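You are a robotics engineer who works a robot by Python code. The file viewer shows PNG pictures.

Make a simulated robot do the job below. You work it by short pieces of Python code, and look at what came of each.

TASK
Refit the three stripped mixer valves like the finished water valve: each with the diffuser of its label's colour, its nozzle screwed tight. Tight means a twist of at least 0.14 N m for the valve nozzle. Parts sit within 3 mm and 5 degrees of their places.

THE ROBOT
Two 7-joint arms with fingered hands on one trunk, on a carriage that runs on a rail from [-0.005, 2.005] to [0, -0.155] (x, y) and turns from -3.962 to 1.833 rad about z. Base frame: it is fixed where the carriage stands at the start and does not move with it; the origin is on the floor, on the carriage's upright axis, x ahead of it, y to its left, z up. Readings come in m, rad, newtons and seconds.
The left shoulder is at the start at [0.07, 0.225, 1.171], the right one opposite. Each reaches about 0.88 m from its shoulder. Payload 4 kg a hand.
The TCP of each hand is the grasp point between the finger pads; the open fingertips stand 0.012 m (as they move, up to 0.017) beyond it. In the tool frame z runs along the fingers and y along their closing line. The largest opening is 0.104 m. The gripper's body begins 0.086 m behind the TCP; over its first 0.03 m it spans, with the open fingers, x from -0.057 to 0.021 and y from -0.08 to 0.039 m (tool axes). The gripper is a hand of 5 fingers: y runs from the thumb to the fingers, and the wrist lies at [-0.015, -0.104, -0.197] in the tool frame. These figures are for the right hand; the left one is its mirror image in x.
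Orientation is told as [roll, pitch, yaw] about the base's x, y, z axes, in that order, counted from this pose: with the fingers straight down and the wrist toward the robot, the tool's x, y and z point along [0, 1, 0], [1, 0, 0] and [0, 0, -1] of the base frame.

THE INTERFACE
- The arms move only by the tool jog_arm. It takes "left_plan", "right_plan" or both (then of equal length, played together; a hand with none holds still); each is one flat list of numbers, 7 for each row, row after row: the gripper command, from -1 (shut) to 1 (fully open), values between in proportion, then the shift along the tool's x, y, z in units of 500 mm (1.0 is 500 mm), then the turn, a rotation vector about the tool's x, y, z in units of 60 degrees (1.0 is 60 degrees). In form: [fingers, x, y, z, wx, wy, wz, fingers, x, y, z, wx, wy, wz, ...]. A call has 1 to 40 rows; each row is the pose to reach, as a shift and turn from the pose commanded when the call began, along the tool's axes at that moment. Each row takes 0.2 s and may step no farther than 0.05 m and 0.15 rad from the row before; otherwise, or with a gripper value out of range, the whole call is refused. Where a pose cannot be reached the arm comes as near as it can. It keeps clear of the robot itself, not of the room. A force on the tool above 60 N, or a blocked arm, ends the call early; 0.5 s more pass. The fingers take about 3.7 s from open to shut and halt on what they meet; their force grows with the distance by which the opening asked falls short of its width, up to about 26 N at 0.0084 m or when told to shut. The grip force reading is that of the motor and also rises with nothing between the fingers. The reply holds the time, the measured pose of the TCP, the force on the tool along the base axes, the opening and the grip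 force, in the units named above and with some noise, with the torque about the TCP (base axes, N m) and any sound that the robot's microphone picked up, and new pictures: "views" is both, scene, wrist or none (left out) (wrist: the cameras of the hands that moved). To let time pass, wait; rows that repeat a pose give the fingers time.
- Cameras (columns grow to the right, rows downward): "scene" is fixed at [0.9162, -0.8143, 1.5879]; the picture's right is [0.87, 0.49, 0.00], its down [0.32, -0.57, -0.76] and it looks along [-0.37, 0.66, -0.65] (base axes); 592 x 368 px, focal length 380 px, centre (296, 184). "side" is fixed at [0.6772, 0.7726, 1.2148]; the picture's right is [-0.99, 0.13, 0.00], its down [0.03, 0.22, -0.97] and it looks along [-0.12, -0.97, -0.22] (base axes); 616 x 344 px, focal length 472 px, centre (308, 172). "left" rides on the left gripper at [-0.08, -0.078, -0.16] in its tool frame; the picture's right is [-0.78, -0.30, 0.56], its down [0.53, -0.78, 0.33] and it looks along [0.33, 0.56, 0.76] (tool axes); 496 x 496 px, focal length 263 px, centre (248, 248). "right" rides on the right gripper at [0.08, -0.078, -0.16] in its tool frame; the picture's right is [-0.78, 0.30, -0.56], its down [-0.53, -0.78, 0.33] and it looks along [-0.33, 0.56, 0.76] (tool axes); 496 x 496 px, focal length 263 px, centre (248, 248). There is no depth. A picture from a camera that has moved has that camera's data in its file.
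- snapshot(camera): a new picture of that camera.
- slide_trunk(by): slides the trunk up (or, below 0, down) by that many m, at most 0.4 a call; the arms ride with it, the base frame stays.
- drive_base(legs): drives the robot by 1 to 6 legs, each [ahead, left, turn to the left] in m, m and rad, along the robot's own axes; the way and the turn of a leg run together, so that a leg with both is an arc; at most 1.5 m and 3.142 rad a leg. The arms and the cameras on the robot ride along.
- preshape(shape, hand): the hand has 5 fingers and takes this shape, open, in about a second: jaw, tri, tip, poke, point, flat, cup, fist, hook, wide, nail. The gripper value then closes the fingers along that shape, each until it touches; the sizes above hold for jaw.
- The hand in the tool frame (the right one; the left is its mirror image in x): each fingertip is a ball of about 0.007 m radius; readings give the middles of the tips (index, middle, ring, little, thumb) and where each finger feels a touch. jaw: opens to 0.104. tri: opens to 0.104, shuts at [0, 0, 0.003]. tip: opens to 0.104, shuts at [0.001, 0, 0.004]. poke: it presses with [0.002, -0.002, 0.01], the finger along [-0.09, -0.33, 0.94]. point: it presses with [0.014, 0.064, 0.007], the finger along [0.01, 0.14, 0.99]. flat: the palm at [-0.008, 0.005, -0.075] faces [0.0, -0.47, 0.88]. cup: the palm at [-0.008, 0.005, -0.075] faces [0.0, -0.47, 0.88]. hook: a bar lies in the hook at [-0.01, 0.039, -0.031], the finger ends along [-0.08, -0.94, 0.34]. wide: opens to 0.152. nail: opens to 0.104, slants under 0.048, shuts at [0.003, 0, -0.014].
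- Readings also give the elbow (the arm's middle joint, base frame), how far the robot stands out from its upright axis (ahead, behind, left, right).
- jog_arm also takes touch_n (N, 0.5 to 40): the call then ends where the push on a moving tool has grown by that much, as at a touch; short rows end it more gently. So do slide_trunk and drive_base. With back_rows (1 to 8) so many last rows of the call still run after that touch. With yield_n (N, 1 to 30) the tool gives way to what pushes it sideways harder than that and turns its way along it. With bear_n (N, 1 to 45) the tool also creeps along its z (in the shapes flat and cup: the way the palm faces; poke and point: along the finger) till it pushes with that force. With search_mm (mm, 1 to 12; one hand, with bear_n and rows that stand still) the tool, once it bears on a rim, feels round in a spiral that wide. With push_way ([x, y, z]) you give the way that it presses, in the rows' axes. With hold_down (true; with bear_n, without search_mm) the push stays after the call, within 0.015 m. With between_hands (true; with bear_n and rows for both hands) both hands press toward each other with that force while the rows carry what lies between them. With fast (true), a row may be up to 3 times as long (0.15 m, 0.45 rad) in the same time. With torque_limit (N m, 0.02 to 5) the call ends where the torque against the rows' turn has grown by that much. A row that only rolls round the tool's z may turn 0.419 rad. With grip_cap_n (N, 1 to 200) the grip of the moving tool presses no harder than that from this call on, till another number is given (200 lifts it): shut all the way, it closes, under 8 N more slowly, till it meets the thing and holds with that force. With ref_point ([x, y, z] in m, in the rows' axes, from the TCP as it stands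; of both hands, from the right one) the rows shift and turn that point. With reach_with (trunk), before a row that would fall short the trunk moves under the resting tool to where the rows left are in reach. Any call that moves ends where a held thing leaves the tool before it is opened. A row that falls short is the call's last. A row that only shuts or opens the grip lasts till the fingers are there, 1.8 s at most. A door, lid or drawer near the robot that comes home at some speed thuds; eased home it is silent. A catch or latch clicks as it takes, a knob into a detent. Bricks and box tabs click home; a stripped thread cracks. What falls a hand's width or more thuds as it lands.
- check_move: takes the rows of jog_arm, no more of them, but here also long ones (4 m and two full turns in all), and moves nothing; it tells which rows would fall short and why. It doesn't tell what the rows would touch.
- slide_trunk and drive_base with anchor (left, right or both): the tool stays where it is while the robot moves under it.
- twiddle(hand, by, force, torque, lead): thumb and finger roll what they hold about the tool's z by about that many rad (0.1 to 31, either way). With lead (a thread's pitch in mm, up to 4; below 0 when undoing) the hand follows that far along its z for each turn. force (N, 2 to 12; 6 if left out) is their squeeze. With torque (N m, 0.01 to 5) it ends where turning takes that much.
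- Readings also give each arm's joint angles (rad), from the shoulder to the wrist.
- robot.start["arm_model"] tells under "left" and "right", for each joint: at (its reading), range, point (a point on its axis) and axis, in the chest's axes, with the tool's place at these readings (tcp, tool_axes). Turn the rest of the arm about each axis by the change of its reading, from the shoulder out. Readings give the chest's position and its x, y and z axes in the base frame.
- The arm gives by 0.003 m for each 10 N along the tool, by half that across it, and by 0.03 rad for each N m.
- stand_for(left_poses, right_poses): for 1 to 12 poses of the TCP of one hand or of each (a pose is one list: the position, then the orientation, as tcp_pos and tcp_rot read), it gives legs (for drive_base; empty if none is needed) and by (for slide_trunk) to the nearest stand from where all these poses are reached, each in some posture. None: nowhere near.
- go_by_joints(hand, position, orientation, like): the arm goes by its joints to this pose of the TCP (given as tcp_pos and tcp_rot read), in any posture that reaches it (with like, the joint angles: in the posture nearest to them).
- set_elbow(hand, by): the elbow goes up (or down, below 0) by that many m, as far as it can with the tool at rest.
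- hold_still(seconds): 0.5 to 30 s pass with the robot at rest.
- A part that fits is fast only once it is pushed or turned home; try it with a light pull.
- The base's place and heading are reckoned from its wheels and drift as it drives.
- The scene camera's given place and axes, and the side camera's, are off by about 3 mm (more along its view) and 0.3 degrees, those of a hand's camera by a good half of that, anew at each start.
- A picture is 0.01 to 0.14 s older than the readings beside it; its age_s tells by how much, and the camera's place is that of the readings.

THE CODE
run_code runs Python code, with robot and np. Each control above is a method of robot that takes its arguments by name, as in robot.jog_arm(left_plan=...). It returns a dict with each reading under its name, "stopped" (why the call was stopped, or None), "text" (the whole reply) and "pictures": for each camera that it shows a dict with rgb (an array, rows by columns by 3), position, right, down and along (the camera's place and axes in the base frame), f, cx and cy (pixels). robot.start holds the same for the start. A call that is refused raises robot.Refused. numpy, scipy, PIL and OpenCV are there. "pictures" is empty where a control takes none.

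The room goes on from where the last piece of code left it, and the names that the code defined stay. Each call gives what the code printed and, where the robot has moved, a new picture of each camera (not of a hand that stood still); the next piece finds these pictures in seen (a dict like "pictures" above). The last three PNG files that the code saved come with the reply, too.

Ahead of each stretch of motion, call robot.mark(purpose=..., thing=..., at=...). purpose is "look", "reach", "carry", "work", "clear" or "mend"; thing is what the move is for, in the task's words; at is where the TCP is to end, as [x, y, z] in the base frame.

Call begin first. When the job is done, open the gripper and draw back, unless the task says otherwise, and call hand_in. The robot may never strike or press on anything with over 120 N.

Request:
begin()

```text
The code runs in /workdir/runs/start0.
t: 0.0
left_tcp_pos: [0.6196, 0.076, 1.216]
left_tcp_rot: [-0.001, -0.001, -0.001]
left_ft_force: [-0.5, 0.0, 0.8]
left_wrist_torque: [0.02, 0.02, 0.01]
left_gripper_width: 0.1035
left_finger_force: 0.0
left_shape: jaw
left_fingertips: [[-0.0062, 0.058, 0.0028], [0.0106, 0.0595, 0.0045], [0.0277, 0.0599, -0.0004], [0.0428, 0.0567, -0.019], [-0.0002, -0.0589, 0.002]]
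left_joint angles: [1.546, 0.197, -0.709, 1.428, 0.728, -2.011, 0.73]
left_elbow: [0.4059, 0.28, 1.1776]
right_tcp_pos: [0.3873, -0.3877, 1.1568]
right_tcp_rot: [0.001, 0.0, 0.0]
right_ft_force: [0.3, -0.3, -0.6]
right_wrist_torque: [0.0, -0.01, 0.02]
right_gripper_width: 0.1039
right_finger_force: 0.0
right_shape: jaw
right_fingertips: [[0.0061, 0.0582, 0.0031], [-0.0108, 0.0594, 0.0043], [-0.0279, 0.0592, -0.0005], [-0.0432, 0.0572, -0.0186], [-0.0002, -0.0591, 0.0012]]
right_joint angles: [0.429, 1.428, 0.363, 2.211, 1.543, -1.77, 0.597]
right_elbow: [0.1002, -0.5633, 1.1419]
trunk travel left (down, up): [-0.666, 0.274]
robot x, y, heading: [0.0015, -0.0014, 0.002]
stands out: [0.696, 0.228, 2.225, 0.635]
chest position: [-0.0007, -0.0002, 1.171]
chest axes: [[1.0, 0.0, 0.0], [0.0, 1.0, 0.0], [0.0, 0.0, 1.0]]
at 0 s; pictures: scene, right, left, side
```

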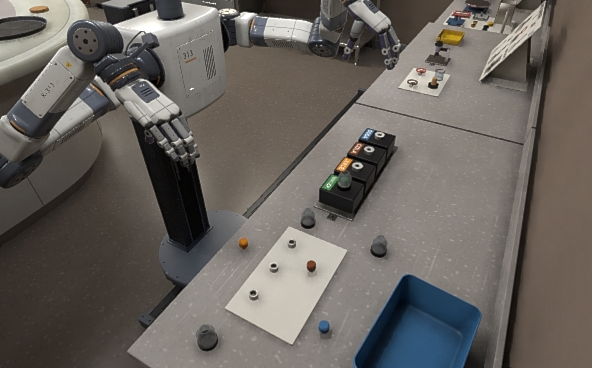

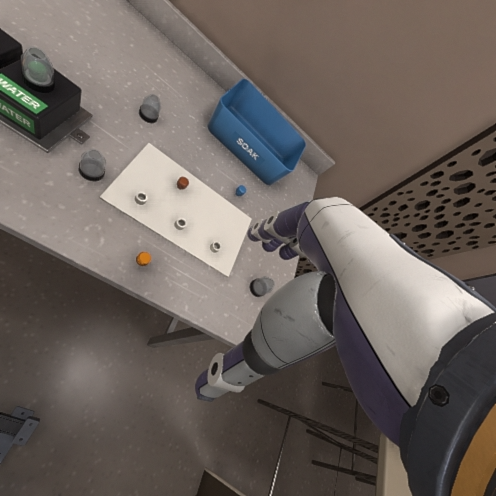

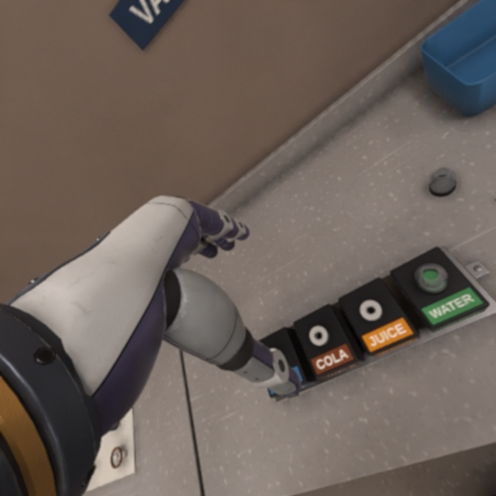

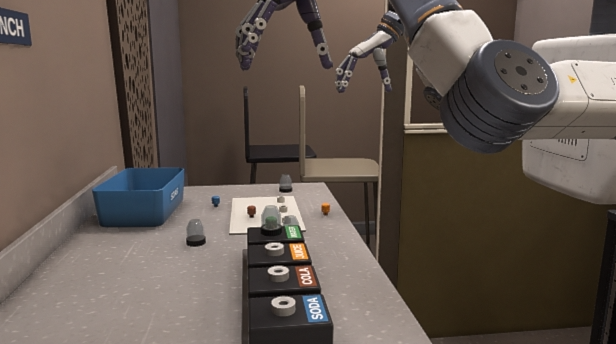

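```python
from PIL import Image
import cv2
P=robot.start['pictures']
for k,v in P.items():
    print(k,{a:b for a,b in v.items() if a!='rgb'},v['rgb'].shape)
def crop(p,x0,y0,x1,y1,s,name):
    rgb=p['rgb'] if isinstance(p,dict) else p
    im=Image.fromarray(np.asarray(rgb).astype(np.uint8)).crop((x0,y0,x1,y1)).resize(((x1-x0)*s,(y1-y0)*s),Image.BICUBIC)
    im.save(name)
crop(P['scene'],180,110,420,368,4,'a.png')
crop(P['side'],170,160,370,344,5,'b.png')
crop(P['right'],0,30,300,310,4,'c.png')
print(robot.start.keys())
print(robot.start['arm_model'])
```

```text
scene {'position': array([ 0.9162, -0.8143,  1.5879]), 'right': array([0.8728, 0.4881, 0.    ]), 'down': array([ 0.3162, -0.5654, -0.7618]), 'along': array([-0.3719,  0.6649, -0.6478]), 'f': 379.8, 'cx': 296.0, 'cy': 184.0, 'age_s': 0.093} (368, 592, 3)
right {'position': array([ 0.3108, -0.3081,  1.316 ]), 'right': array([ 0.2963, -0.7763,  0.5563]), 'down': array([-0.7765, -0.5351, -0.333 ]), 'along': array([ 0.5562, -0.3333, -0.7612]), 'f': 262.6, 'cx': 248.0, 'cy': 248.0, 'age_s': 0.12} (496, 496, 3)
left {'position': array([ 0.5435, -0.0031,  1.3761]), 'right': array([-0.2969, -0.7762, -0.5561]), 'down': array([-0.7775,  0.5347, -0.3312]), 'along': array([ 0.5545,  0.334 , -0.7623]), 'f': 262.6, 'cx': 248.0, 'cy': 248.0, 'age_s': 0.117} (496, 496, 3)
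side {'position': array([0.6772, 0.7726, 1.2148]), 'right': array([-0.9918,  0.1278,  0.    ]), 'down': array([ 0.0285,  0.2212, -0.9748]), 'along': array([-0.1245, -0.9668, -0.223 ]), 'f': 472.0, 'cx': 308.0, 'cy': 172.0, 'age_s': 0.106} (344, 616, 3)
dict_keys(['stopped', 'text', 't', 'left_tcp_pos', 'left_tcp_rot', 'left_ft_force', 'left_wrist_torque', 'left_gripper_width', 'left_finger_force', 'left_shape', 'left_fingertips', 'left_joint angles', 'left_elbow', 'right_tcp_pos', 'right_tcp_rot', 'right_ft_force', 'right_wrist_torque', 'right_gripper_width', 'right_finger_force', 'right_shape', 'right_fingertips', 'right_joint angles', 'right_elbow', 'trunk travel left (down, up)', 'robot x, y, heading', 'stands out', 'chest position', 'chest axes', 'pictures', 'arm_model'])
{'left': {'at': [1.54689, 0.1967, -0.70808, 1.42803, 0.72745, -2.0101, 0.73007], 'range': [[-1.15192, 2.96706], [-0.40143, 2.56563], [-2.56563, 2.56563], [0.03491, 2.51327], [-2.86234, 2.86234], [-2.00713, 2.00713], [-3.00197, 3.00197]], 'point': [[0.07, 0.155, 0.0], [0.07, 0.225, 0.0], [0.17, 0.2449, -0.0024], [0.4062, 0.2787, 0.0072], [0.4542, 0.2226, 0.0809], [0.5159, 0.0913, 0.2431], [0.549, 0.0913, 0.1991]], 'axis': [[0.0, -1.0, 0.0], [0.0238, 0.0, 0.9997], [-0.9804, -0.1955, 0.0234], [0.1329, -0.745, -0.6537], [-0.2833, 0.6035, -0.7454], [-0.5323, -0.7454, -0.4012], [-0.6015, -0.0004, 0.7989]], 'slides': [False, False, False, False, False, False, False], 'tcp': [0.6203, 0.0763, 0.0458], 'tool_axes': [[-0.0006, 1.0, 0.0], [1.0, 0.0006, -0.0004], [-0.0004, 0.0, -1.0]]}, 'right': {'at': [0.42953, 1.42716, 0.36303, 2.21151, 1.54357, -1.76994, 0.5969], 'range': [[-1.15192, 2.96706], [-0.40143, 2.56563], [-2.56563, 2.56563], [0.03491, 2.51327], [-2.86234, 2.86234], [-2.00713, 2.00713], [-3.00197, 3.00197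]], 'point': [[0.07, -0.155, 0.0], [0.07, -0.225, 0.0], [0.0761, -0.326, -0.0133], [0.1043, -0.5625, -0.0301], [0.1678, -0.5226, 0.0425], [0.2828, -0.4027, 0.183], [0.3159, -0.4027, 0.1391]], 'axis': [[0.0, -1.0, 0.0], [-0.9092, 0.0, -0.4164], [0.0596, -0.9897, -0.1301], [-0.7081, -0.1338, 0.6933], [0.5284, 0.5508, 0.646], [0.4489, -0.8272, 0.3381], [0.6018, 0.0001, -0.7987]], 'slides': [False, False, False, False, False, False, False], 'tcp': [0.3872, -0.3877, -0.0142], 'tool_axes': [[0.0, 1.0, 0.0002], [1.0, 0.0, -0.0001], [-0.0001, 0.0002, -1.0]]}}
at 0 s; pictures: a.png, b.png, c.png
```

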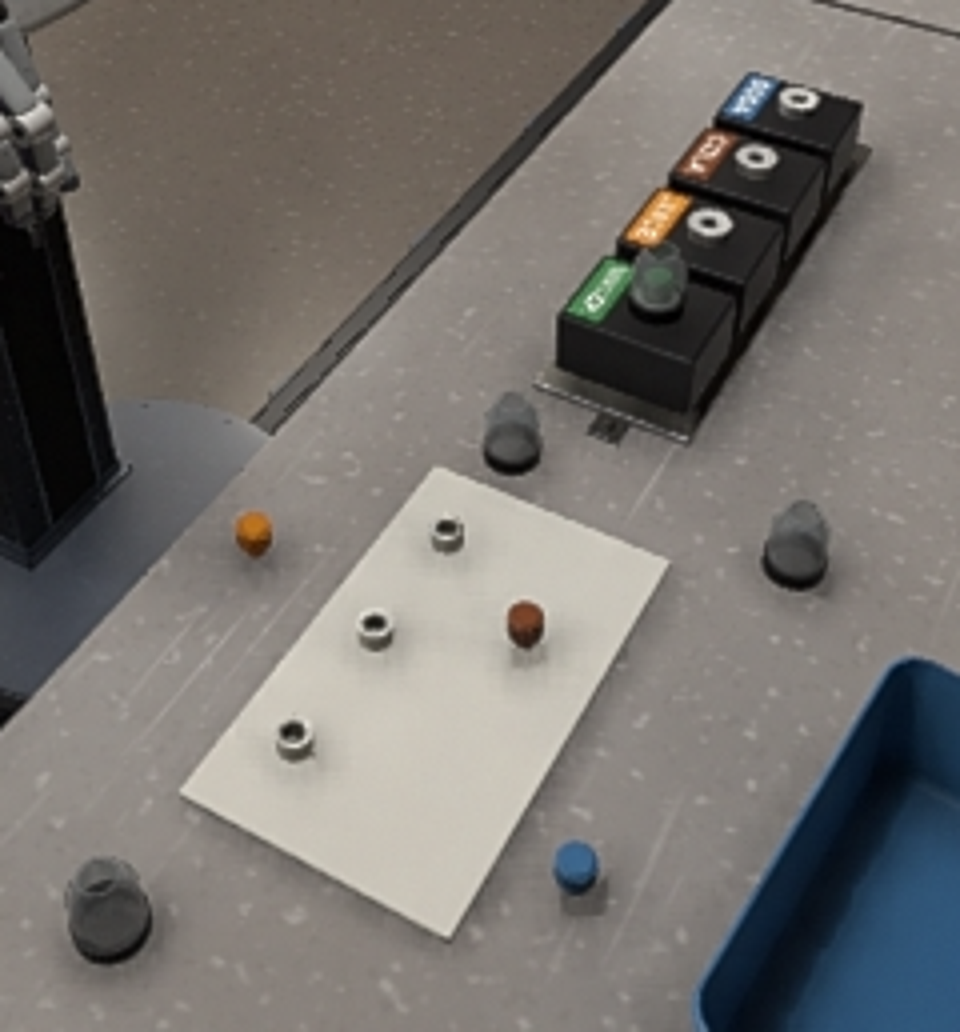

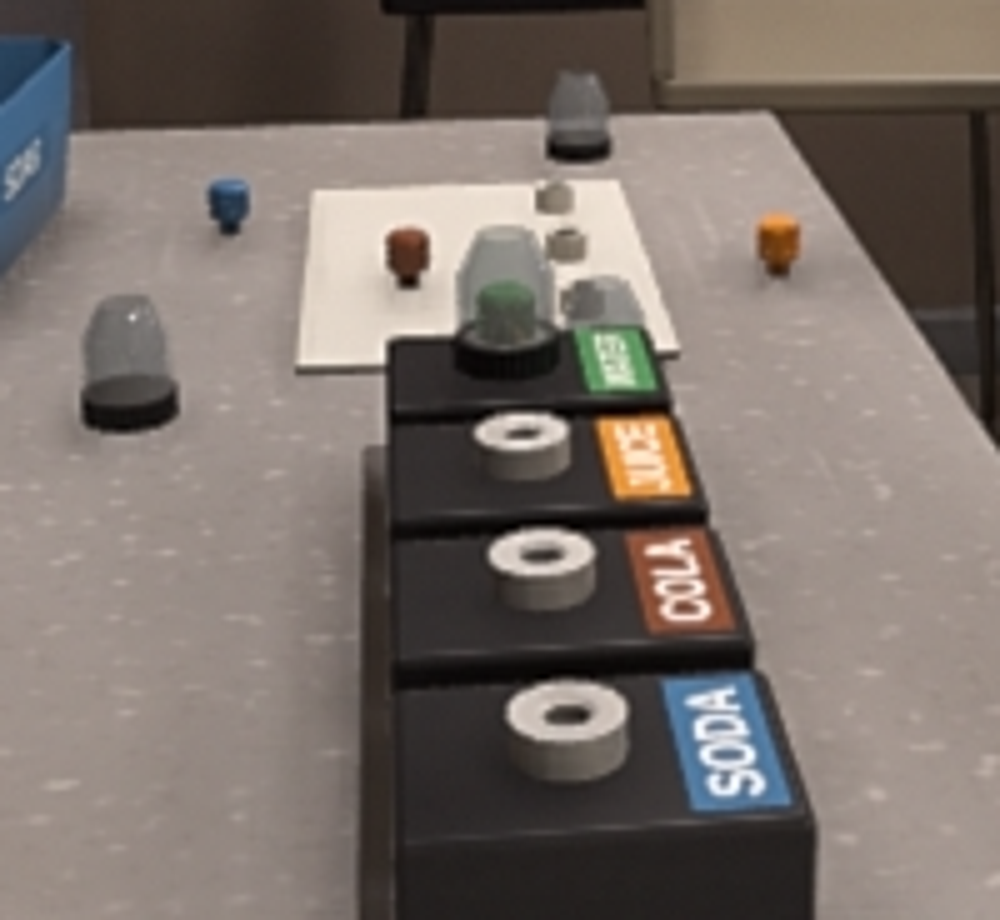

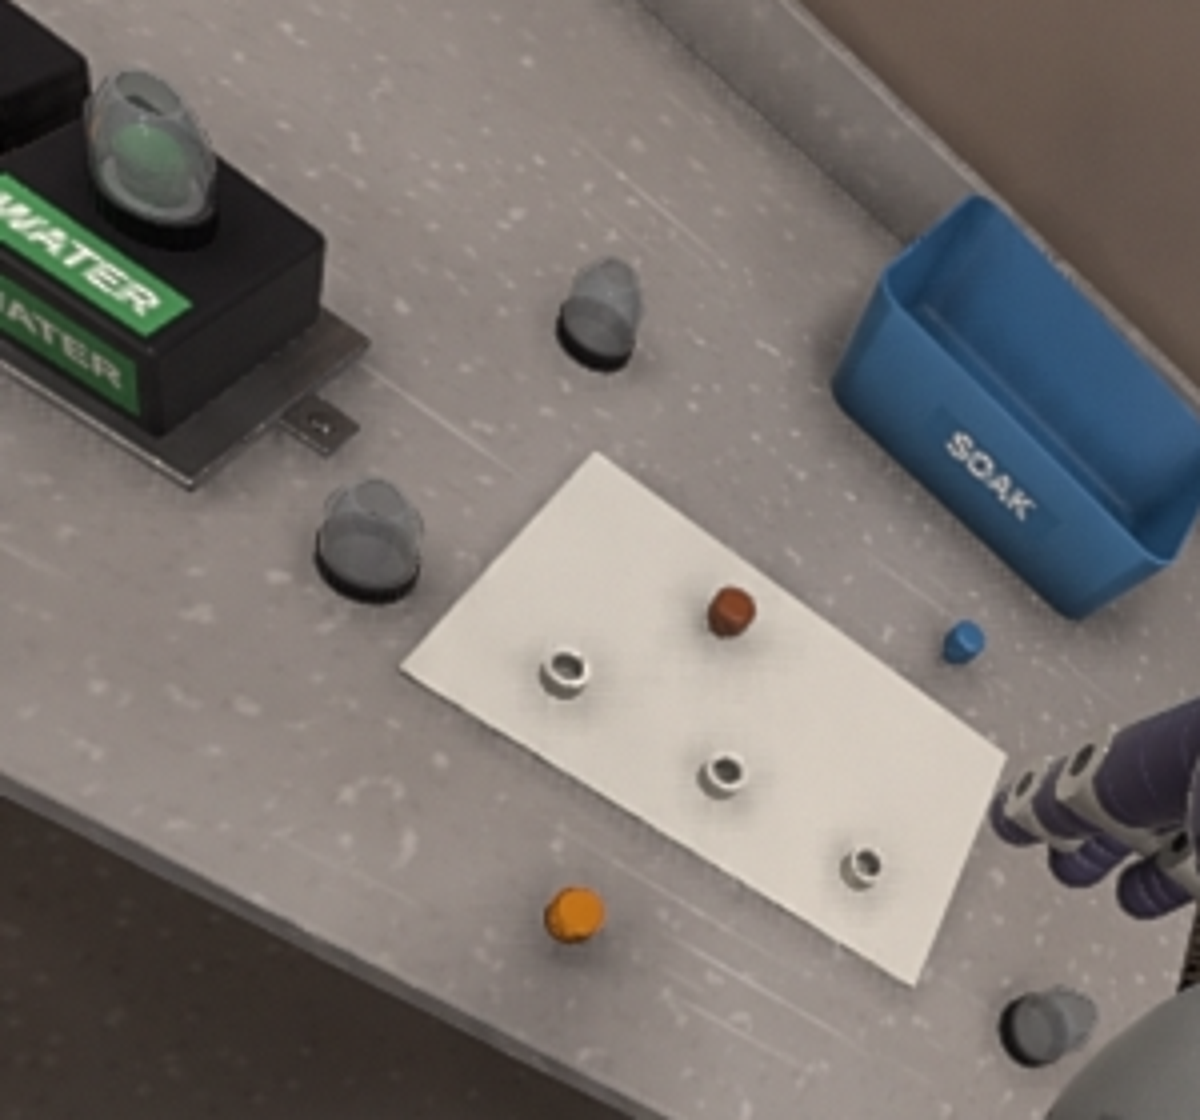

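```python
import time
def snap(cam,n=6):
    acc=None
    for i in range(n):
        r=robot.snapshot(camera=cam)
        p=r['pictures'][cam] if 'pictures' in r else r
        a=np.asarray(p['rgb']).astype(float)
        acc=a if acc is None else acc+a
    q=dict(p); q['rgb']=acc/n
    return q
t=time.time()
S0={c:snap(c,8) for c in ['scene','side','right','left']}
print(time.time()-t)
for k,v in S0.items(): print(k,{a:b for a,b in v.items() if a!='rgb'})
crop(S0['left'],256,150,496,400,4,'a.png')
crop(S0['side'],235,195,315,265,14,'b.png')
crop(S0['right'],0,35,80,115,12,'c.png')
```

```text
6.094594717025757
scene {'position': array([ 0.9162, -0.8143,  1.5879]), 'right': array([0.8728, 0.4881, 0.    ]), 'down': array([ 0.3162, -0.5654, -0.7618]), 'along': array([-0.3719,  0.6649, -0.6478]), 'f': 379.8, 'cx': 296.0, 'cy': 184.0, 'age_s': 0.093}
side {'position': array([0.6772, 0.7726, 1.2148]), 'right': array([-0.9918,  0.1278,  0.    ]), 'down': array([ 0.0285,  0.2212, -0.9748]), 'along': array([-0.1245, -0.9668, -0.223 ]), 'f': 472.0, 'cx': 308.0, 'cy': 172.0, 'age_s': 0.106}
right {'position': array([ 0.3108, -0.3081,  1.316 ]), 'right': array([ 0.2963, -0.7763,  0.5563]), 'down': array([-0.7765, -0.5351, -0.333 ]), 'along': array([ 0.5562, -0.3333, -0.7612]), 'f': 262.6, 'cx': 248.0, 'cy': 248.0, 'age_s': 0.12}
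left {'position': array([ 0.5435, -0.0031,  1.3761]), 'right': array([-0.2969, -0.7762, -0.5561]), 'down': array([-0.7775,  0.5347, -0.3312]), 'along': array([ 0.5545,  0.334 , -0.7623]), 'f': 262.6, 'cx': 248.0, 'cy': 248.0, 'age_s': 0.117}
at 0 s; pictures: a.png, b.png, c.png
```

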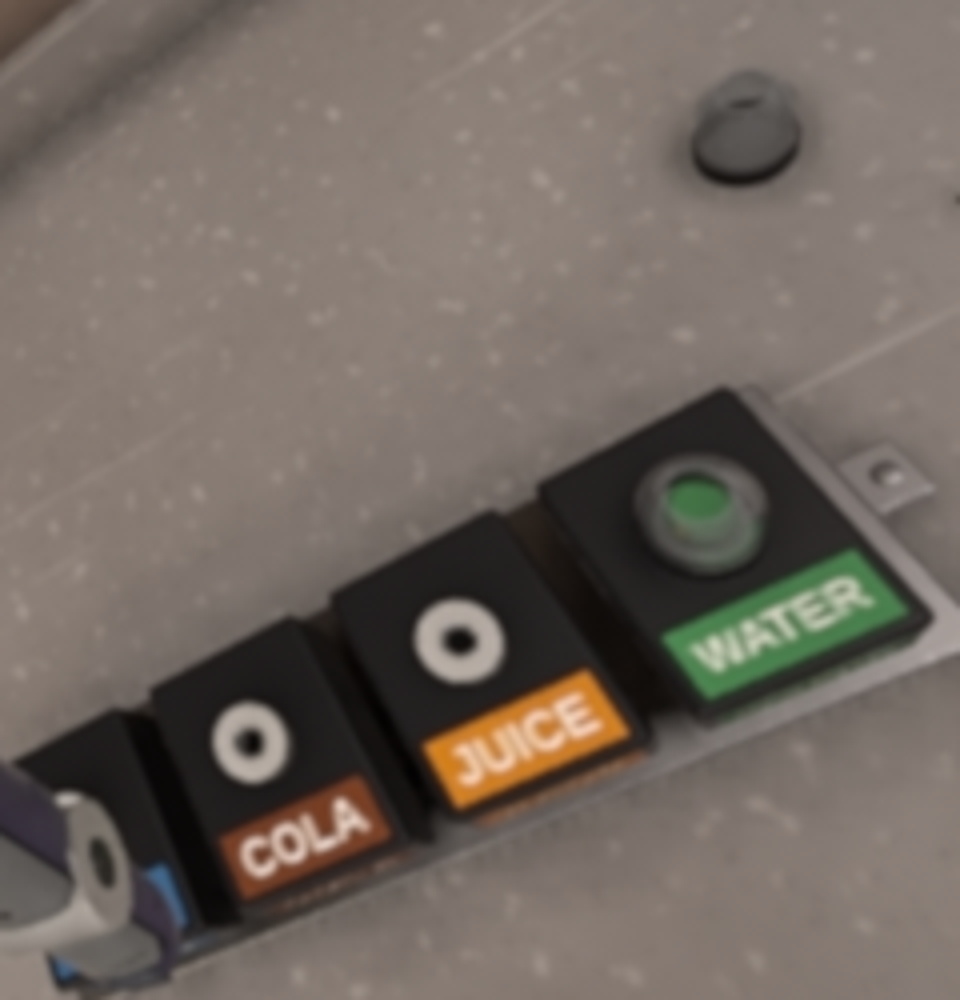

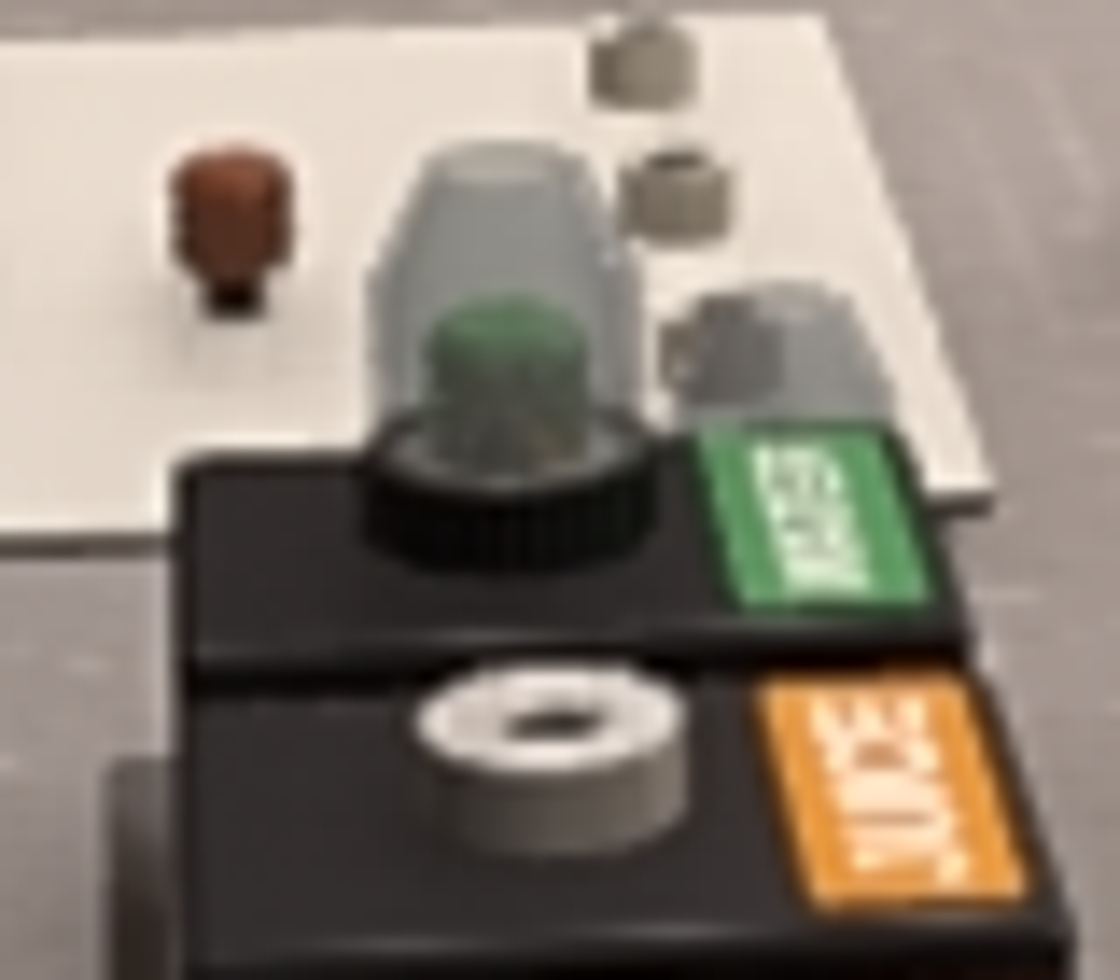

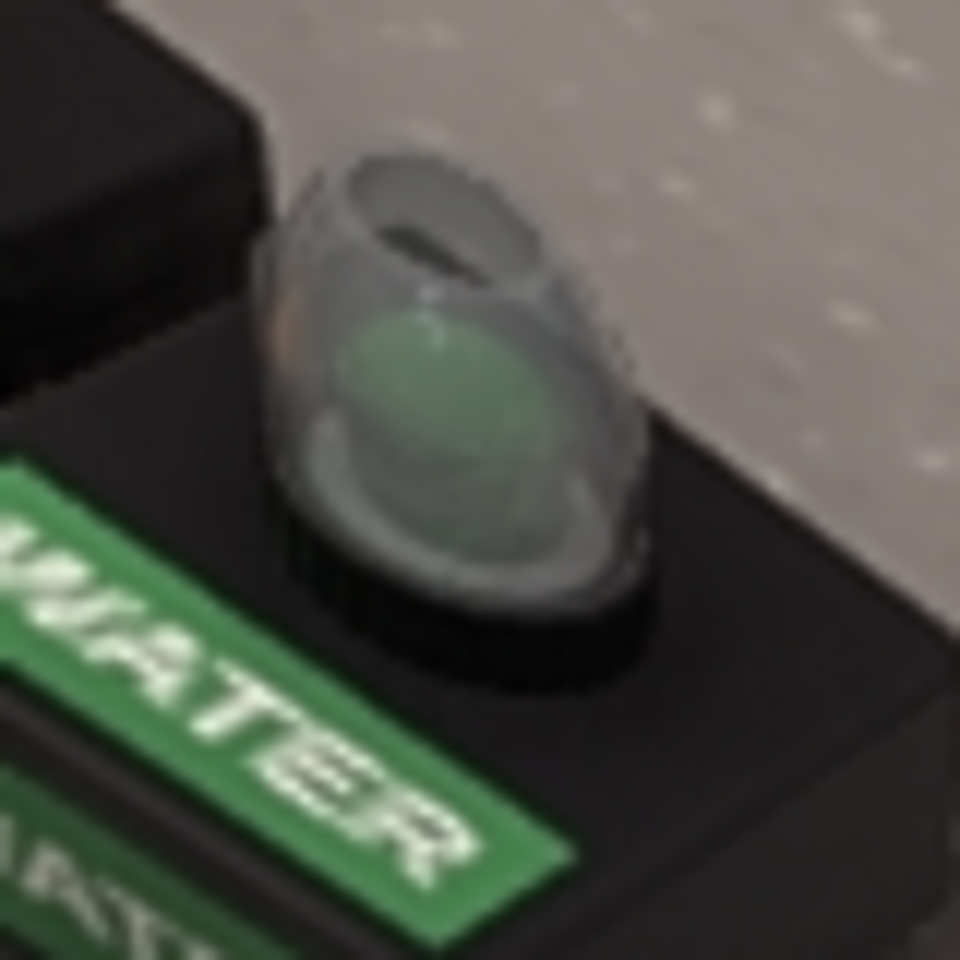

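```python
from PIL import ImageDraw
def ray(p,u,v):
    d=np.array(p['along'])+np.array(p['right'])*(u-p['cx'])/p['f']+np.array(p['down'])*(v-p['cy'])/p['f']
    return np.array(p['position']),d/np.linalg.norm(d)
def proj(p,X):
    d=np.asarray(X)-np.array(p['position'])
    z=d@np.array(p['along'])
    return np.stack([p['cx']+p['f']*(d@np.array(p['right']))/z,p['cy']+p['f']*(d@np.array(p['down']))/z],-1)
def tri(obs):
    A=np.zeros((3,3));b=np.zeros(3)
    for p,u,v in obs:
        o,d=ray(p,u,v);M=np.eye(3)-np.outer(d,d);A+=M;b+=M@o
    X=np.linalg.solve(A,b)
    return X,[np.round(proj(p,X)-[u,v],1) for p,u,v in obs]
def onz(p,u,v,z):
    o,d=ray(p,u,v);return o+d*(z-o[2])/d[2]
sc,sd,ri,le=[S0[k] for k in ['scene','side','right','left']]
f=lambda x0,y0,s:(lambda X,Y:(x0+X/s,y0+Y/s))
a=f(180,110,4);b=f(170,160,5);c=f(0,30,4);l=f(256,150,4)
obs={
'soda':[(sc,*a(799,99)),(sd,*b(567,713))],
'cola':[(sc,*a(756,157)),(sd,*b(541,554)),(le,*l(251,742))],
'juice':[(sc,*a(710,222)),(sd,*b(521,432)),(le,*l(459,640))],
'orange':[(sc,*a(254,525)),(sd,*b(778,220)),(ri,*c(579,911))],
'brown':[(sc,*a(526,614)),(sd,*b(408,233)),(ri,*c(736,604))],
'blue':[(sc,*a(577,858)),(sd,*b(229,184)),(ri,*c(969,635))],
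'm1':[(sc,*a(439,466)),(sd,*b(679,351)),(ri,*c(401,665))],
'm2':[(sc,*a(669,562)),(sd,*b(296,367)),(ri,*c(596,451))],
'm3':[(sc,*a(449,936)),(sd,*b(313,191)),(ri,*c(1006,756))],
'm4':[(sc,*a(180,792)),(sd,*b(619,180)),(ri,*c(914,985))],
'ntop1':[(sc,*a(512,404)),(sd,*b(605,281)),(ri,*c(381,495))],
'ntop2':[(sc,*a(803,515)),(sd,*b(126,300)),(ri,*c(614,272)),(le,*l(750,90))],
'ntop3':[(sc,*a(100,878)),(sd,*b(578,75)),(ri,*c(1078,1012))],
'wtop':[(sc,*a(660,255)),(sd,*b(505,233)),(ri,*c(147,93)),(le,*l(702,503))],
}
for k,o in obs.items():
    X,r=tri(o);print(k,np.round(X,4),r)
def sheet(items,name,half=14,s=12,cols=4):
    rows=(len(items)+cols-1)//cols
    W=2*half*s
    im=Image.new('RGB',(cols*W,rows*W))
    for i,(p,u,v) in enumerate(items):
        x0=int(round(u))-half;y0=int(round(v))-half
        t=Image.fromarray(np.clip(p['rgb'],0,255).astype(np.uint8)).crop((x0,y0,x0+2*half,y0+2*half)).resize((W,W),Image.BICUBIC)
        ImageDraw.Draw(t).text((2,2),f"{x0},{y0}",fill=(255,255,0))
        im.paste(t,((i%cols)*W,(i//cols)*W))
    im.save(name)
sheet(obs['orange']+obs['brown']+obs['blue'],'a.png',cols=3)
```

```text
soda [0.642  0.2221 0.9161] [array([-1.2, -0.6]), array([-3.1,  1.1])]
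cola [0.6411 0.131  0.917 ] [array([-0.9, -1.2]), array([-1.7,  1.9]), array([ 0.8, -1. ])]
juice [0.6415 0.0362 0.9174] [array([-1.1, -1.1]), array([-1.6,  1.6]), array([ 0.4, -1.1])]
orange [ 0.4943 -0.3314  0.8742] [array([-1. , -1.8]), array([-1.3,  1.4]), array([1.3, 0.3])]
brown [ 0.676  -0.3147  0.881 ] [array([-0.7, -1.7]), array([-1.3,  1. ]), array([1. , 0.8])]
blue [ 0.7676 -0.4343  0.8753] [array([-0.7, -1.8]), array([-1.3,  0.7]), array([0.8, 0.8])]
m1 [ 0.5591 -0.2143  0.8522] [array([-0.8, -1.7]), array([-1.9,  1.1]), array([0.8, 1.2])]
m2 [ 0.7264 -0.2154  0.8531] [array([-0.3, -1.7]), array([-1.4,  0.7]), array([1. , 1.6])]
m3 [ 0.7263 -0.493   0.8539] [array([-0.7, -1.3]), array([-1.1,  0.4]), array([0.4, 0.6])]
m4 [ 0.5584 -0.4934  0.8532] [array([-0.9, -1.6]), array([-1.5,  0.7]), array([0.3, 0.8])]
ntop1 [ 0.5951 -0.1781  0.8981] [array([-0.4, -2.3]), array([-1.9,  1.2]), array([1.6, 2.5])]
ntop2 [ 0.792  -0.1778  0.8983] [array([-0.9, -2.5]), array([-1.1,  1.2]), array([2. , 2.6]), array([-1.6, -0.5])]
ntop3 [ 0.574  -0.5685  0.8961] [array([-0.9, -1.6]), array([-1.2,  0.8]), array([0.6, 0.5])]
wtop [ 0.6404 -0.0573  0.9572] [array([-0.8, -2.7]), array([-1. ,  1.7]), array([2.3, 4.2]), array([-1.3, -2.3])]
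at 0 s; pictures: a.png
```

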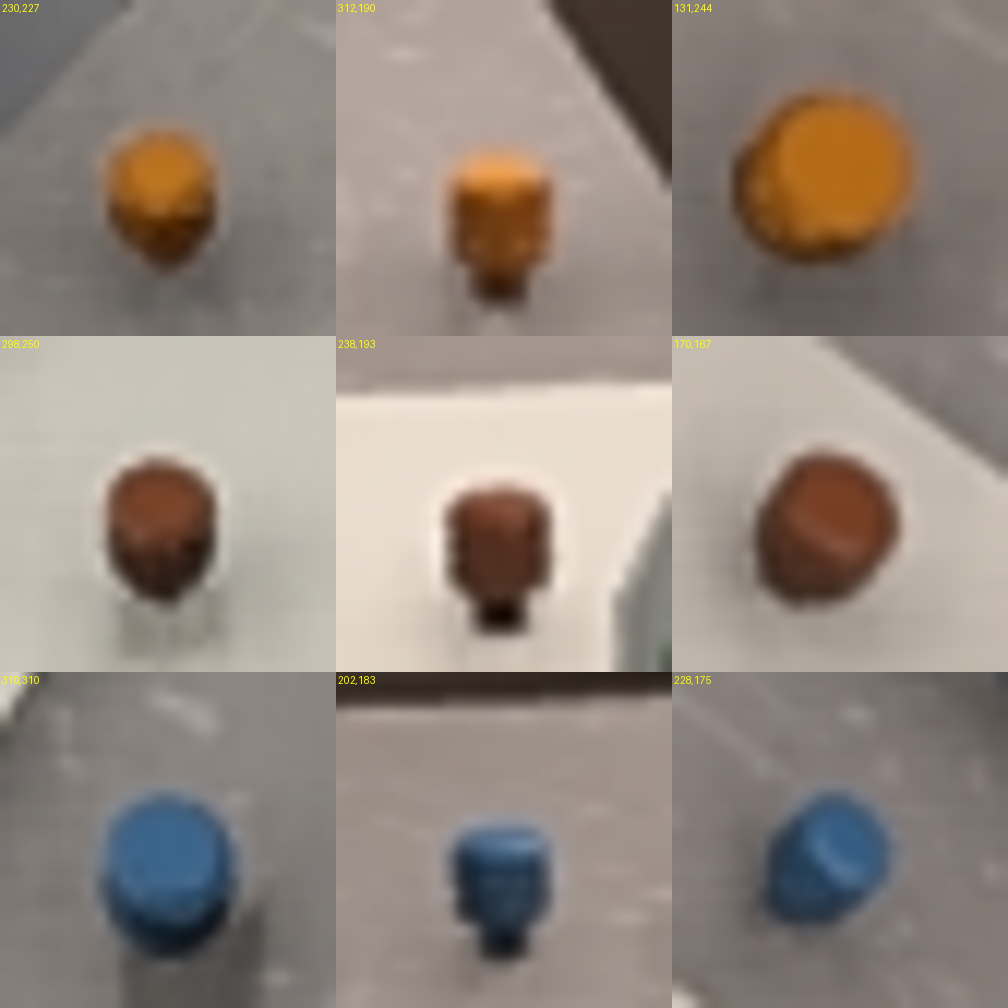

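```python
crop(sc,312,120,402,225,10,'a.png')
crop(sd,240,220,340,344,9,'b.png')
crop(le,296,235,496,390,6,'c.png')
```

```text
at 0 s; pictures: a.png, b.png, c.png
```

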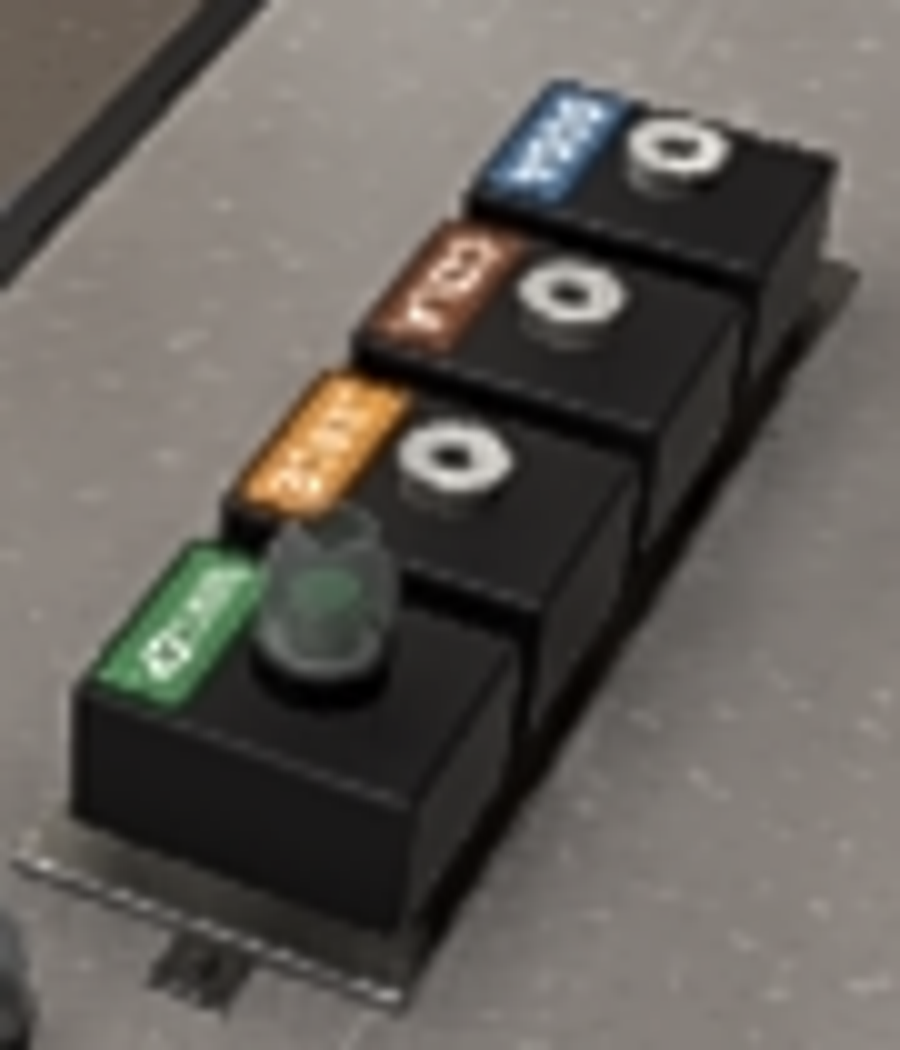

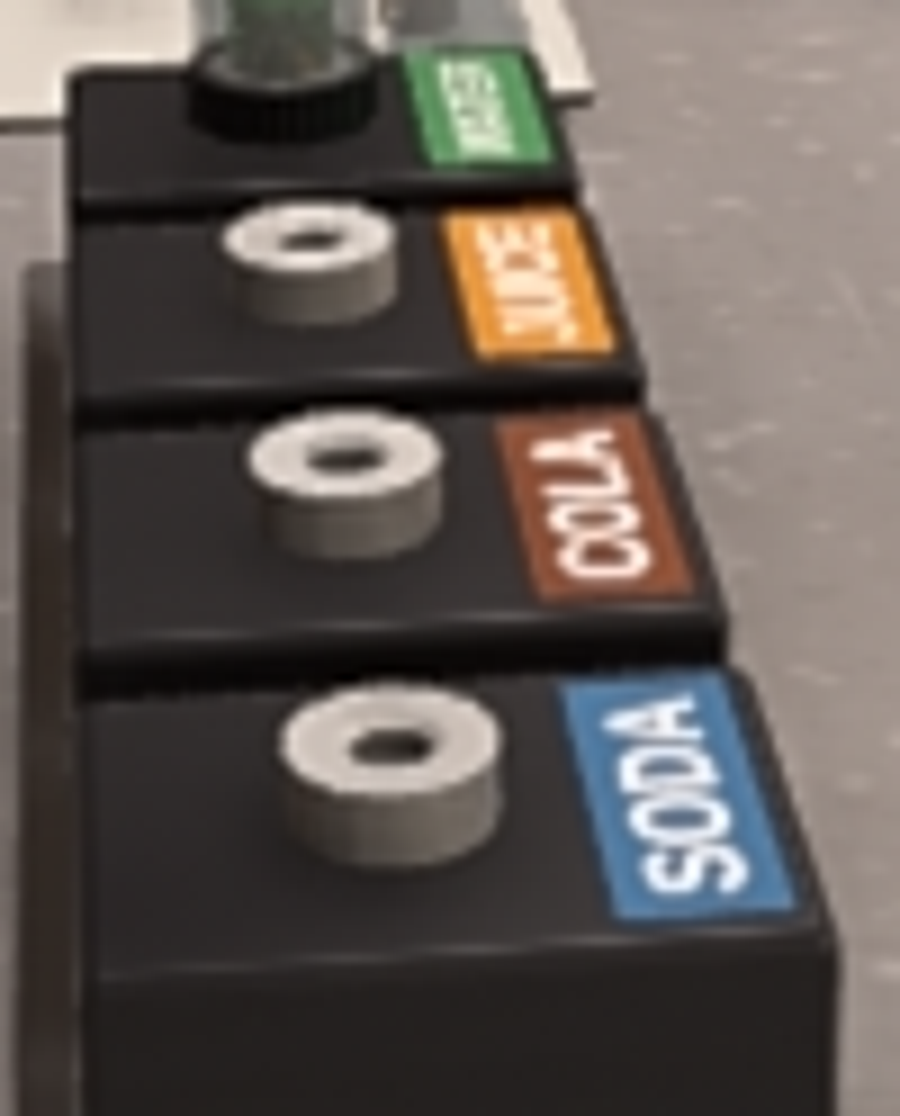

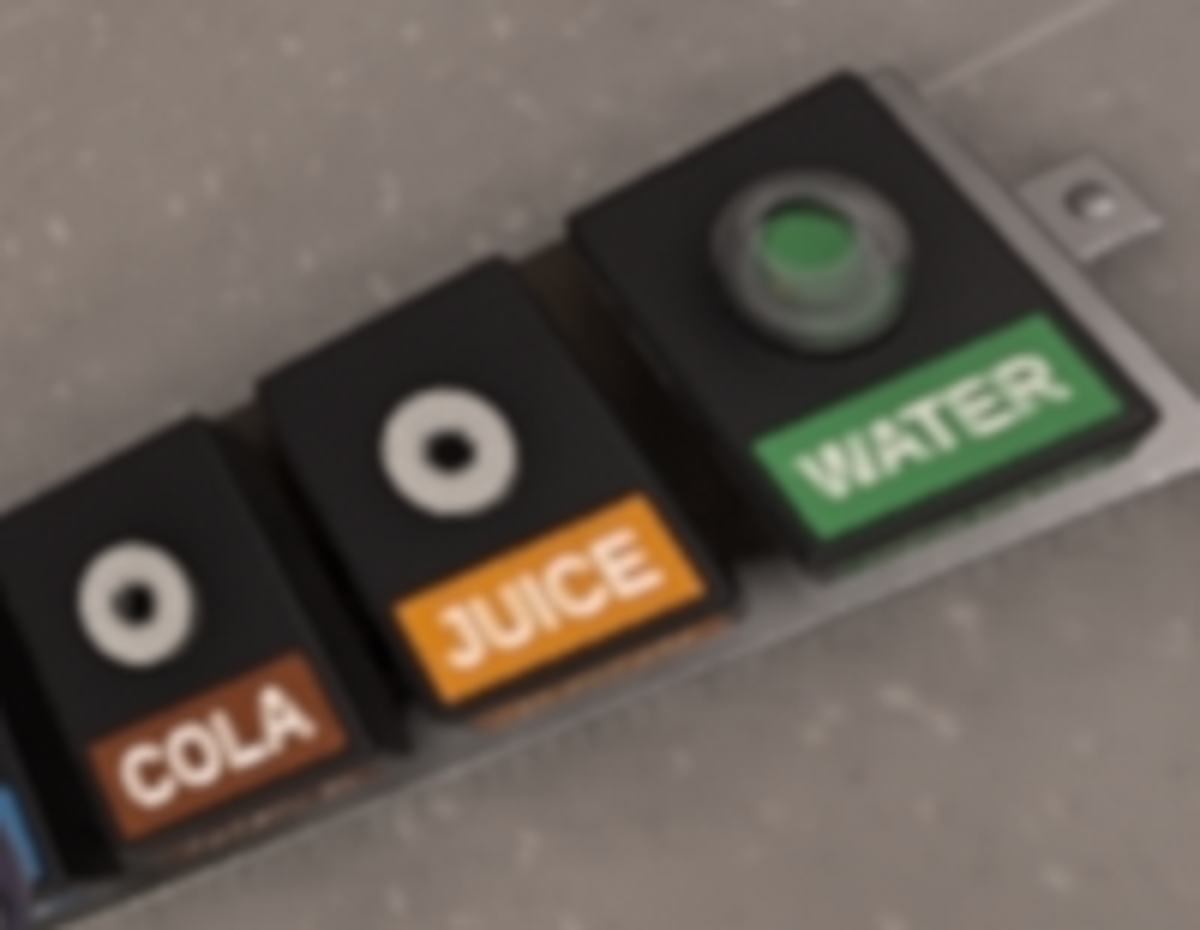

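```python
from scipy.optimize import least_squares
from scipy.spatial.transform import Rotation as Rot
for k in S0: S0[k]['cam']=k
A=f(312,120,10);B=f(240,220,9);L=f(296,235,6);C=f(0,35,12)
OBS={
'soda':[(sc,*A(677,147)),(sd,*B(391,743))],
'cola':[(sc,*A(572,292)),(sd,*B(346,456)),(le,*L(136,603))],
'juice':[(sc,*A(455,456)),(sd,*B(310,238)),(le,*L(449,452))],
'Wa':[(sc,*A(90,682)),(sd,*B(524,47)),(le,*L(1128,408)),(ri,*C(437,951))],
'Wb':[(sc,*A(175,710)),(sd,*B(402,51)),(le,*L(1042,311)),(ri,*C(578,855))],
'Wc':[(sd,*B(434,170)),(le,*L(749,444)),(ri,*C(17,455))],
'Wd':[(sc,*A(196,538)),(sd,*B(558,164)),(le,*L(826,543))],
'Ja':[(sc,*A(238,497)),(sd,*B(574,206)),(le,*L(709,593))],
'Jb':[(sd,*B(440,211)),(le,*L(641,490))],
'Jc':[(sc,*A(417,393)),(sd,*B(479,360)),(le,*L(390,606))],
'Jd':[(sc,*A(335,368)),(sd,*B(620,352)),(le,*L(447,709))],
'Ca':[(sc,*A(365,330)),(sd,*B(637,414)),(le,*L(351,744))],
'Cb':[(sc,*A(444,355)),(sd,*B(493,420)),(le,*L(299,650))],
'Cc':[(sc,*A(532,239)),(sd,*B(539,602)),(le,*L(84,747))],
'Cd':[(sc,*A(452,219)),(sd,*B(696,595)),(le,*L(127,843))],
'Sa':[(sc,*A(477,188)),(sd,*B(720,671))],
'Sb':[(sc,*A(555,210)),(sd,*B(557,681))],
'Sc':[(sc,*A(631,99)),(sd,*B(617,920))],
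'Sd':[(sc,*A(556,79)),(sd,*B(799,908))],
'orange':[(sc,230+160/12,227+172/12),(sd,312+(500-336)/12,190+172/12),(ri,131+(843-672)/12,244+160/12)],
'brown':[(sc,298+162/12,250+(502-336)/12),(sd,238+(499-336)/12,193+(502-336)/12),(ri,170+(840-672)/12,167+(504-336)/12)],
'blue':[(sc,310+168/12,310+(848-672)/12),(sd,202+(503-336)/12,183+(841-672)/12),(ri,228+(846-672)/12,175+(840-672)/12)],
}
for k in ['m1','m2','m3','m4','ntop1','ntop2','ntop3','wtop']: OBS[k]=obs[k]
CAMS=['scene','side','right','left']
CE={c:np.zeros(6) for c in CAMS}
def corr(p,e=None):
    e=CE[p['cam']] if e is None else e
    M=np.stack([p['right'],p['down'],p['along']],1)
    M2=M@Rot.from_rotvec(e[:3]).as_matrix()
    q=dict(p);q['position']=np.array(p['position'])+M@e[3:];q['right'],q['down'],q['along']=M2.T
    return q
SIG={}
GROUPS=[[k for k in OBS if k[0] in 'WJCS' and len(k)==2],['m1','m2','m3','m4'],['soda','cola','juice'],['orange','blue'],['ntop1','ntop2','ntop3']]
EXTRA=[]
def BA(verbose=True):
    keys=list(OBS)
    x0=np.concatenate([CE[c] for c in CAMS]+[tri([(corr(p),u,v) for p,u,v in OBS[k]])[0] for k in keys])
    def res(x):
        E={c:x[6*i:6*i+6] for i,c in enumerate(CAMS)}
        X={k:x[24+3*i:27+3*i] for i,k in enumerate(keys)}
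        r=[];cache={}
        for k in keys:
            s=SIG.get(k,1.0 if 'top' in k else 0.35)
            for p,u,v in OBS[k]:
                if id(p) not in cache: cache[id(p)]=corr(p,E[p['cam']])
                r+=list((proj(cache[id(p)],X[k])-[u,v])/s)
        for p,Xk,u,v,s in EXTRA:
            r+=list((proj(corr(p,E[p['cam']]),Xk)-[u,v])/s)
        for c in CAMS:
            m=1 if c in('scene','side') else 0.6
            r+=list(E[c][:3]/(0.004*m))+list(E[c][3:]/(np.array([.003,.003,.005])*m))
        for g in GROUPS:
            z=np.array([X[k][2] for k in g]);r+=list((z-z.mean())/0.0002)
        return np.array(r)
    s=least_squares(res,x0,loss='soft_l1',x_scale=0.001)
    cov=np.linalg.inv(s.jac.T@s.jac);sdv=np.sqrt(np.diag(cov))
    for i,c in enumerate(CAMS):
        CE[c]=s.x[6*i:6*i+6]
        if verbose:print(c,np.round(np.degrees(CE[c][:3]),2),np.round(CE[c][3:]*1e3,1))
    X={k:s.x[24+3*i:27+3*i] for i,k in enumerate(keys)}
    if verbose:
      for i,k in enumerate(keys):
        print(k,np.round(X[k],4),np.round(sdv[24+3*i:27+3*i]*1e3,1),[tuple(np.round(proj(corr(p),X[k])-[u,v],1).tolist()) for p,u,v in OBS[k]])
    return X
X=BA()
```

```text
scene [ 0.17 -0.15 -0.03] [-0.4 -4.7 -1.5]
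side [-0.01 -0.02 -0.  ] [-1.5  0.5  2.2]
right [-0.04 -0.01 -0.02] [0.  1.  1.3]
left [-0.01 -0.03  0.01] [-0.6  0.1  1.1]
soda [0.6399 0.2276 0.9207] [1.8 2.3 2.3] [(0.1, -0.1), (0.0, -0.0)]
cola [0.64   0.133  0.9207] [1.7 1.9 2.3] [(-0.0, 0.1), (-0.0, 0.0), (0.0, 0.1)]
juice [0.6399 0.0384 0.9207] [1.7 1.8 2.3] [(-0.1, 0.1), (0.2, -0.0), (-0.1, -0.1)]
Wa [ 0.5875 -0.0899  0.9103] [1.6 1.7 2.3] [(0.4, -0.4), (-0.3, 0.1), (0.1, 0.2), (0.1, 0.1)]
Wb [ 0.6126 -0.0899  0.9103] [1.7 1.7 2.3] [(0.2, -0.3), (0.3, 0.2), (-0.0, 0.1), (0.5, -0.1)]
Wc [ 0.613  -0.0226  0.9102] [1.7 1.7 2.3] [(-0.5, -0.5), (0.2, -0.1), (-0.3, -0.0)]
Wd [ 0.587  -0.023   0.9103] [1.6 1.7 2.3] [(0.0, 0.6), (0.2, -0.6), (-0.2, 0.0)]
Ja [0.5872 0.0044 0.9103] [1.7 1.7 2.3] [(-0.1, -0.4), (0.1, 0.4), (0.1, -0.2)]
Jb [0.6136 0.0043 0.9103] [1.7 1.7 2.3] [(-0.2, 0.5), (0.1, 0.1)]
Jc [0.6133 0.0733 0.9103] [1.7 1.8 2.3] [(-0.5, 0.3), (-0.5, -0.0), (-0.1, 0.3)]
Jd [0.5868 0.0731 0.9103] [1.7 1.8 2.3] [(-0.4, 0.3), (0.4, -0.0), (-0.3, -0.3)]
Ca [0.5877 0.0991 0.9102] [1.7 1.8 2.3] [(0.3, -0.1), (0.1, -0.1), (0.0, -0.0)]
Cb [0.6129 0.0997 0.9103] [1.7 1.9 2.3] [(0.1, -0.4), (-0.1, 0.2), (0.2, 0.1)]
Cc [0.6131 0.168  0.9104] [1.8 2.  2.3] [(-0.4, 0.2), (-0.5, 0.3), (0.1, 0.3)]
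Cd [0.5875 0.1674 0.9103] [1.7 2.  2.3] [(0.0, 0.1), (0.2, -0.1), (-0.1, -0.2)]
Sa [0.5877 0.1918 0.9102] [1.7 2.5 2.3] [(0.4, -0.5), (0.1, -0.3)]
Sb [0.6126 0.1924 0.9102] [1.7 2.2 2.3] [(-0.1, -0.7), (-0.1, -0.1)]
Sc [0.6123 0.2608 0.9103] [1.7 2.3 2.3] [(-0.2, 0.4), (-0.0, 0.2)]
Sd [0.5874 0.2606 0.9103] [1.7 2.3 2.3] [(0.2, 0.5), (0.1, 0.0)]
orange [ 0.493  -0.3307  0.8763] [1.7 1.7 2.6] [(-0.0, 0.0), (0.0, 0.1), (0.0, -0.0)]
brown [ 0.6742 -0.3134  0.8821] [1.8 1.8 2.6] [(-0.1, -0.0), (0.1, 0.2), (0.2, -0.1)]
blue [ 0.7654 -0.4328  0.8763] [2.  2.  2.6] [(-0.1, -0.0), (-0.0, -0.0), (0.1, -0.1)]
m1 [ 0.5574 -0.2139  0.8551] [1.7 1.7 2.6] [(-0.2, 0.0), (-0.2, -0.3), (-0.1, -0.0)]
m2 [ 0.7244 -0.214   0.8551] [1.9 1.7 2.6] [(0.3, 0.0), (0.1, -0.2), (-0.1, 0.1)]
m3 [ 0.7242 -0.4908  0.8551] [2.  2.2 2.6] [(-0.0, 0.3), (0.2, -0.0), (-0.2, -0.2)]
m4 [ 0.5568 -0.4917  0.8551] [1.8 2.2 2.6] [(0.1, 0.0), (-0.2, -0.0), (-0.1, 0.2)]
ntop1 [ 0.5936 -0.1767  0.8998] [2.2 2.1 2.7] [(0.5, -0.4), (-0.3, 0.4), (-0.1, 0.8)]
ntop2 [ 0.7902 -0.1762  0.8998] [2.4 2.2 2.7] [(-0.3, -0.5), (0.3, 0.5), (0.9, 0.8), (-0.9, -0.1)]
ntop3 [ 0.5723 -0.5666  0.8997] [2.4 2.9 2.7] [(0.0, -0.6), (0.1, -0.5), (0.9, -0.2)]
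wtop [ 0.6388 -0.0561  0.9599] [2.  1.8 2.6] [(-0.0, -1.1), (0.8, 0.2), (-0.2, 0.5), (-0.3, -1.4)]
at 0 s; pictures: none, as the robot has not moved
```

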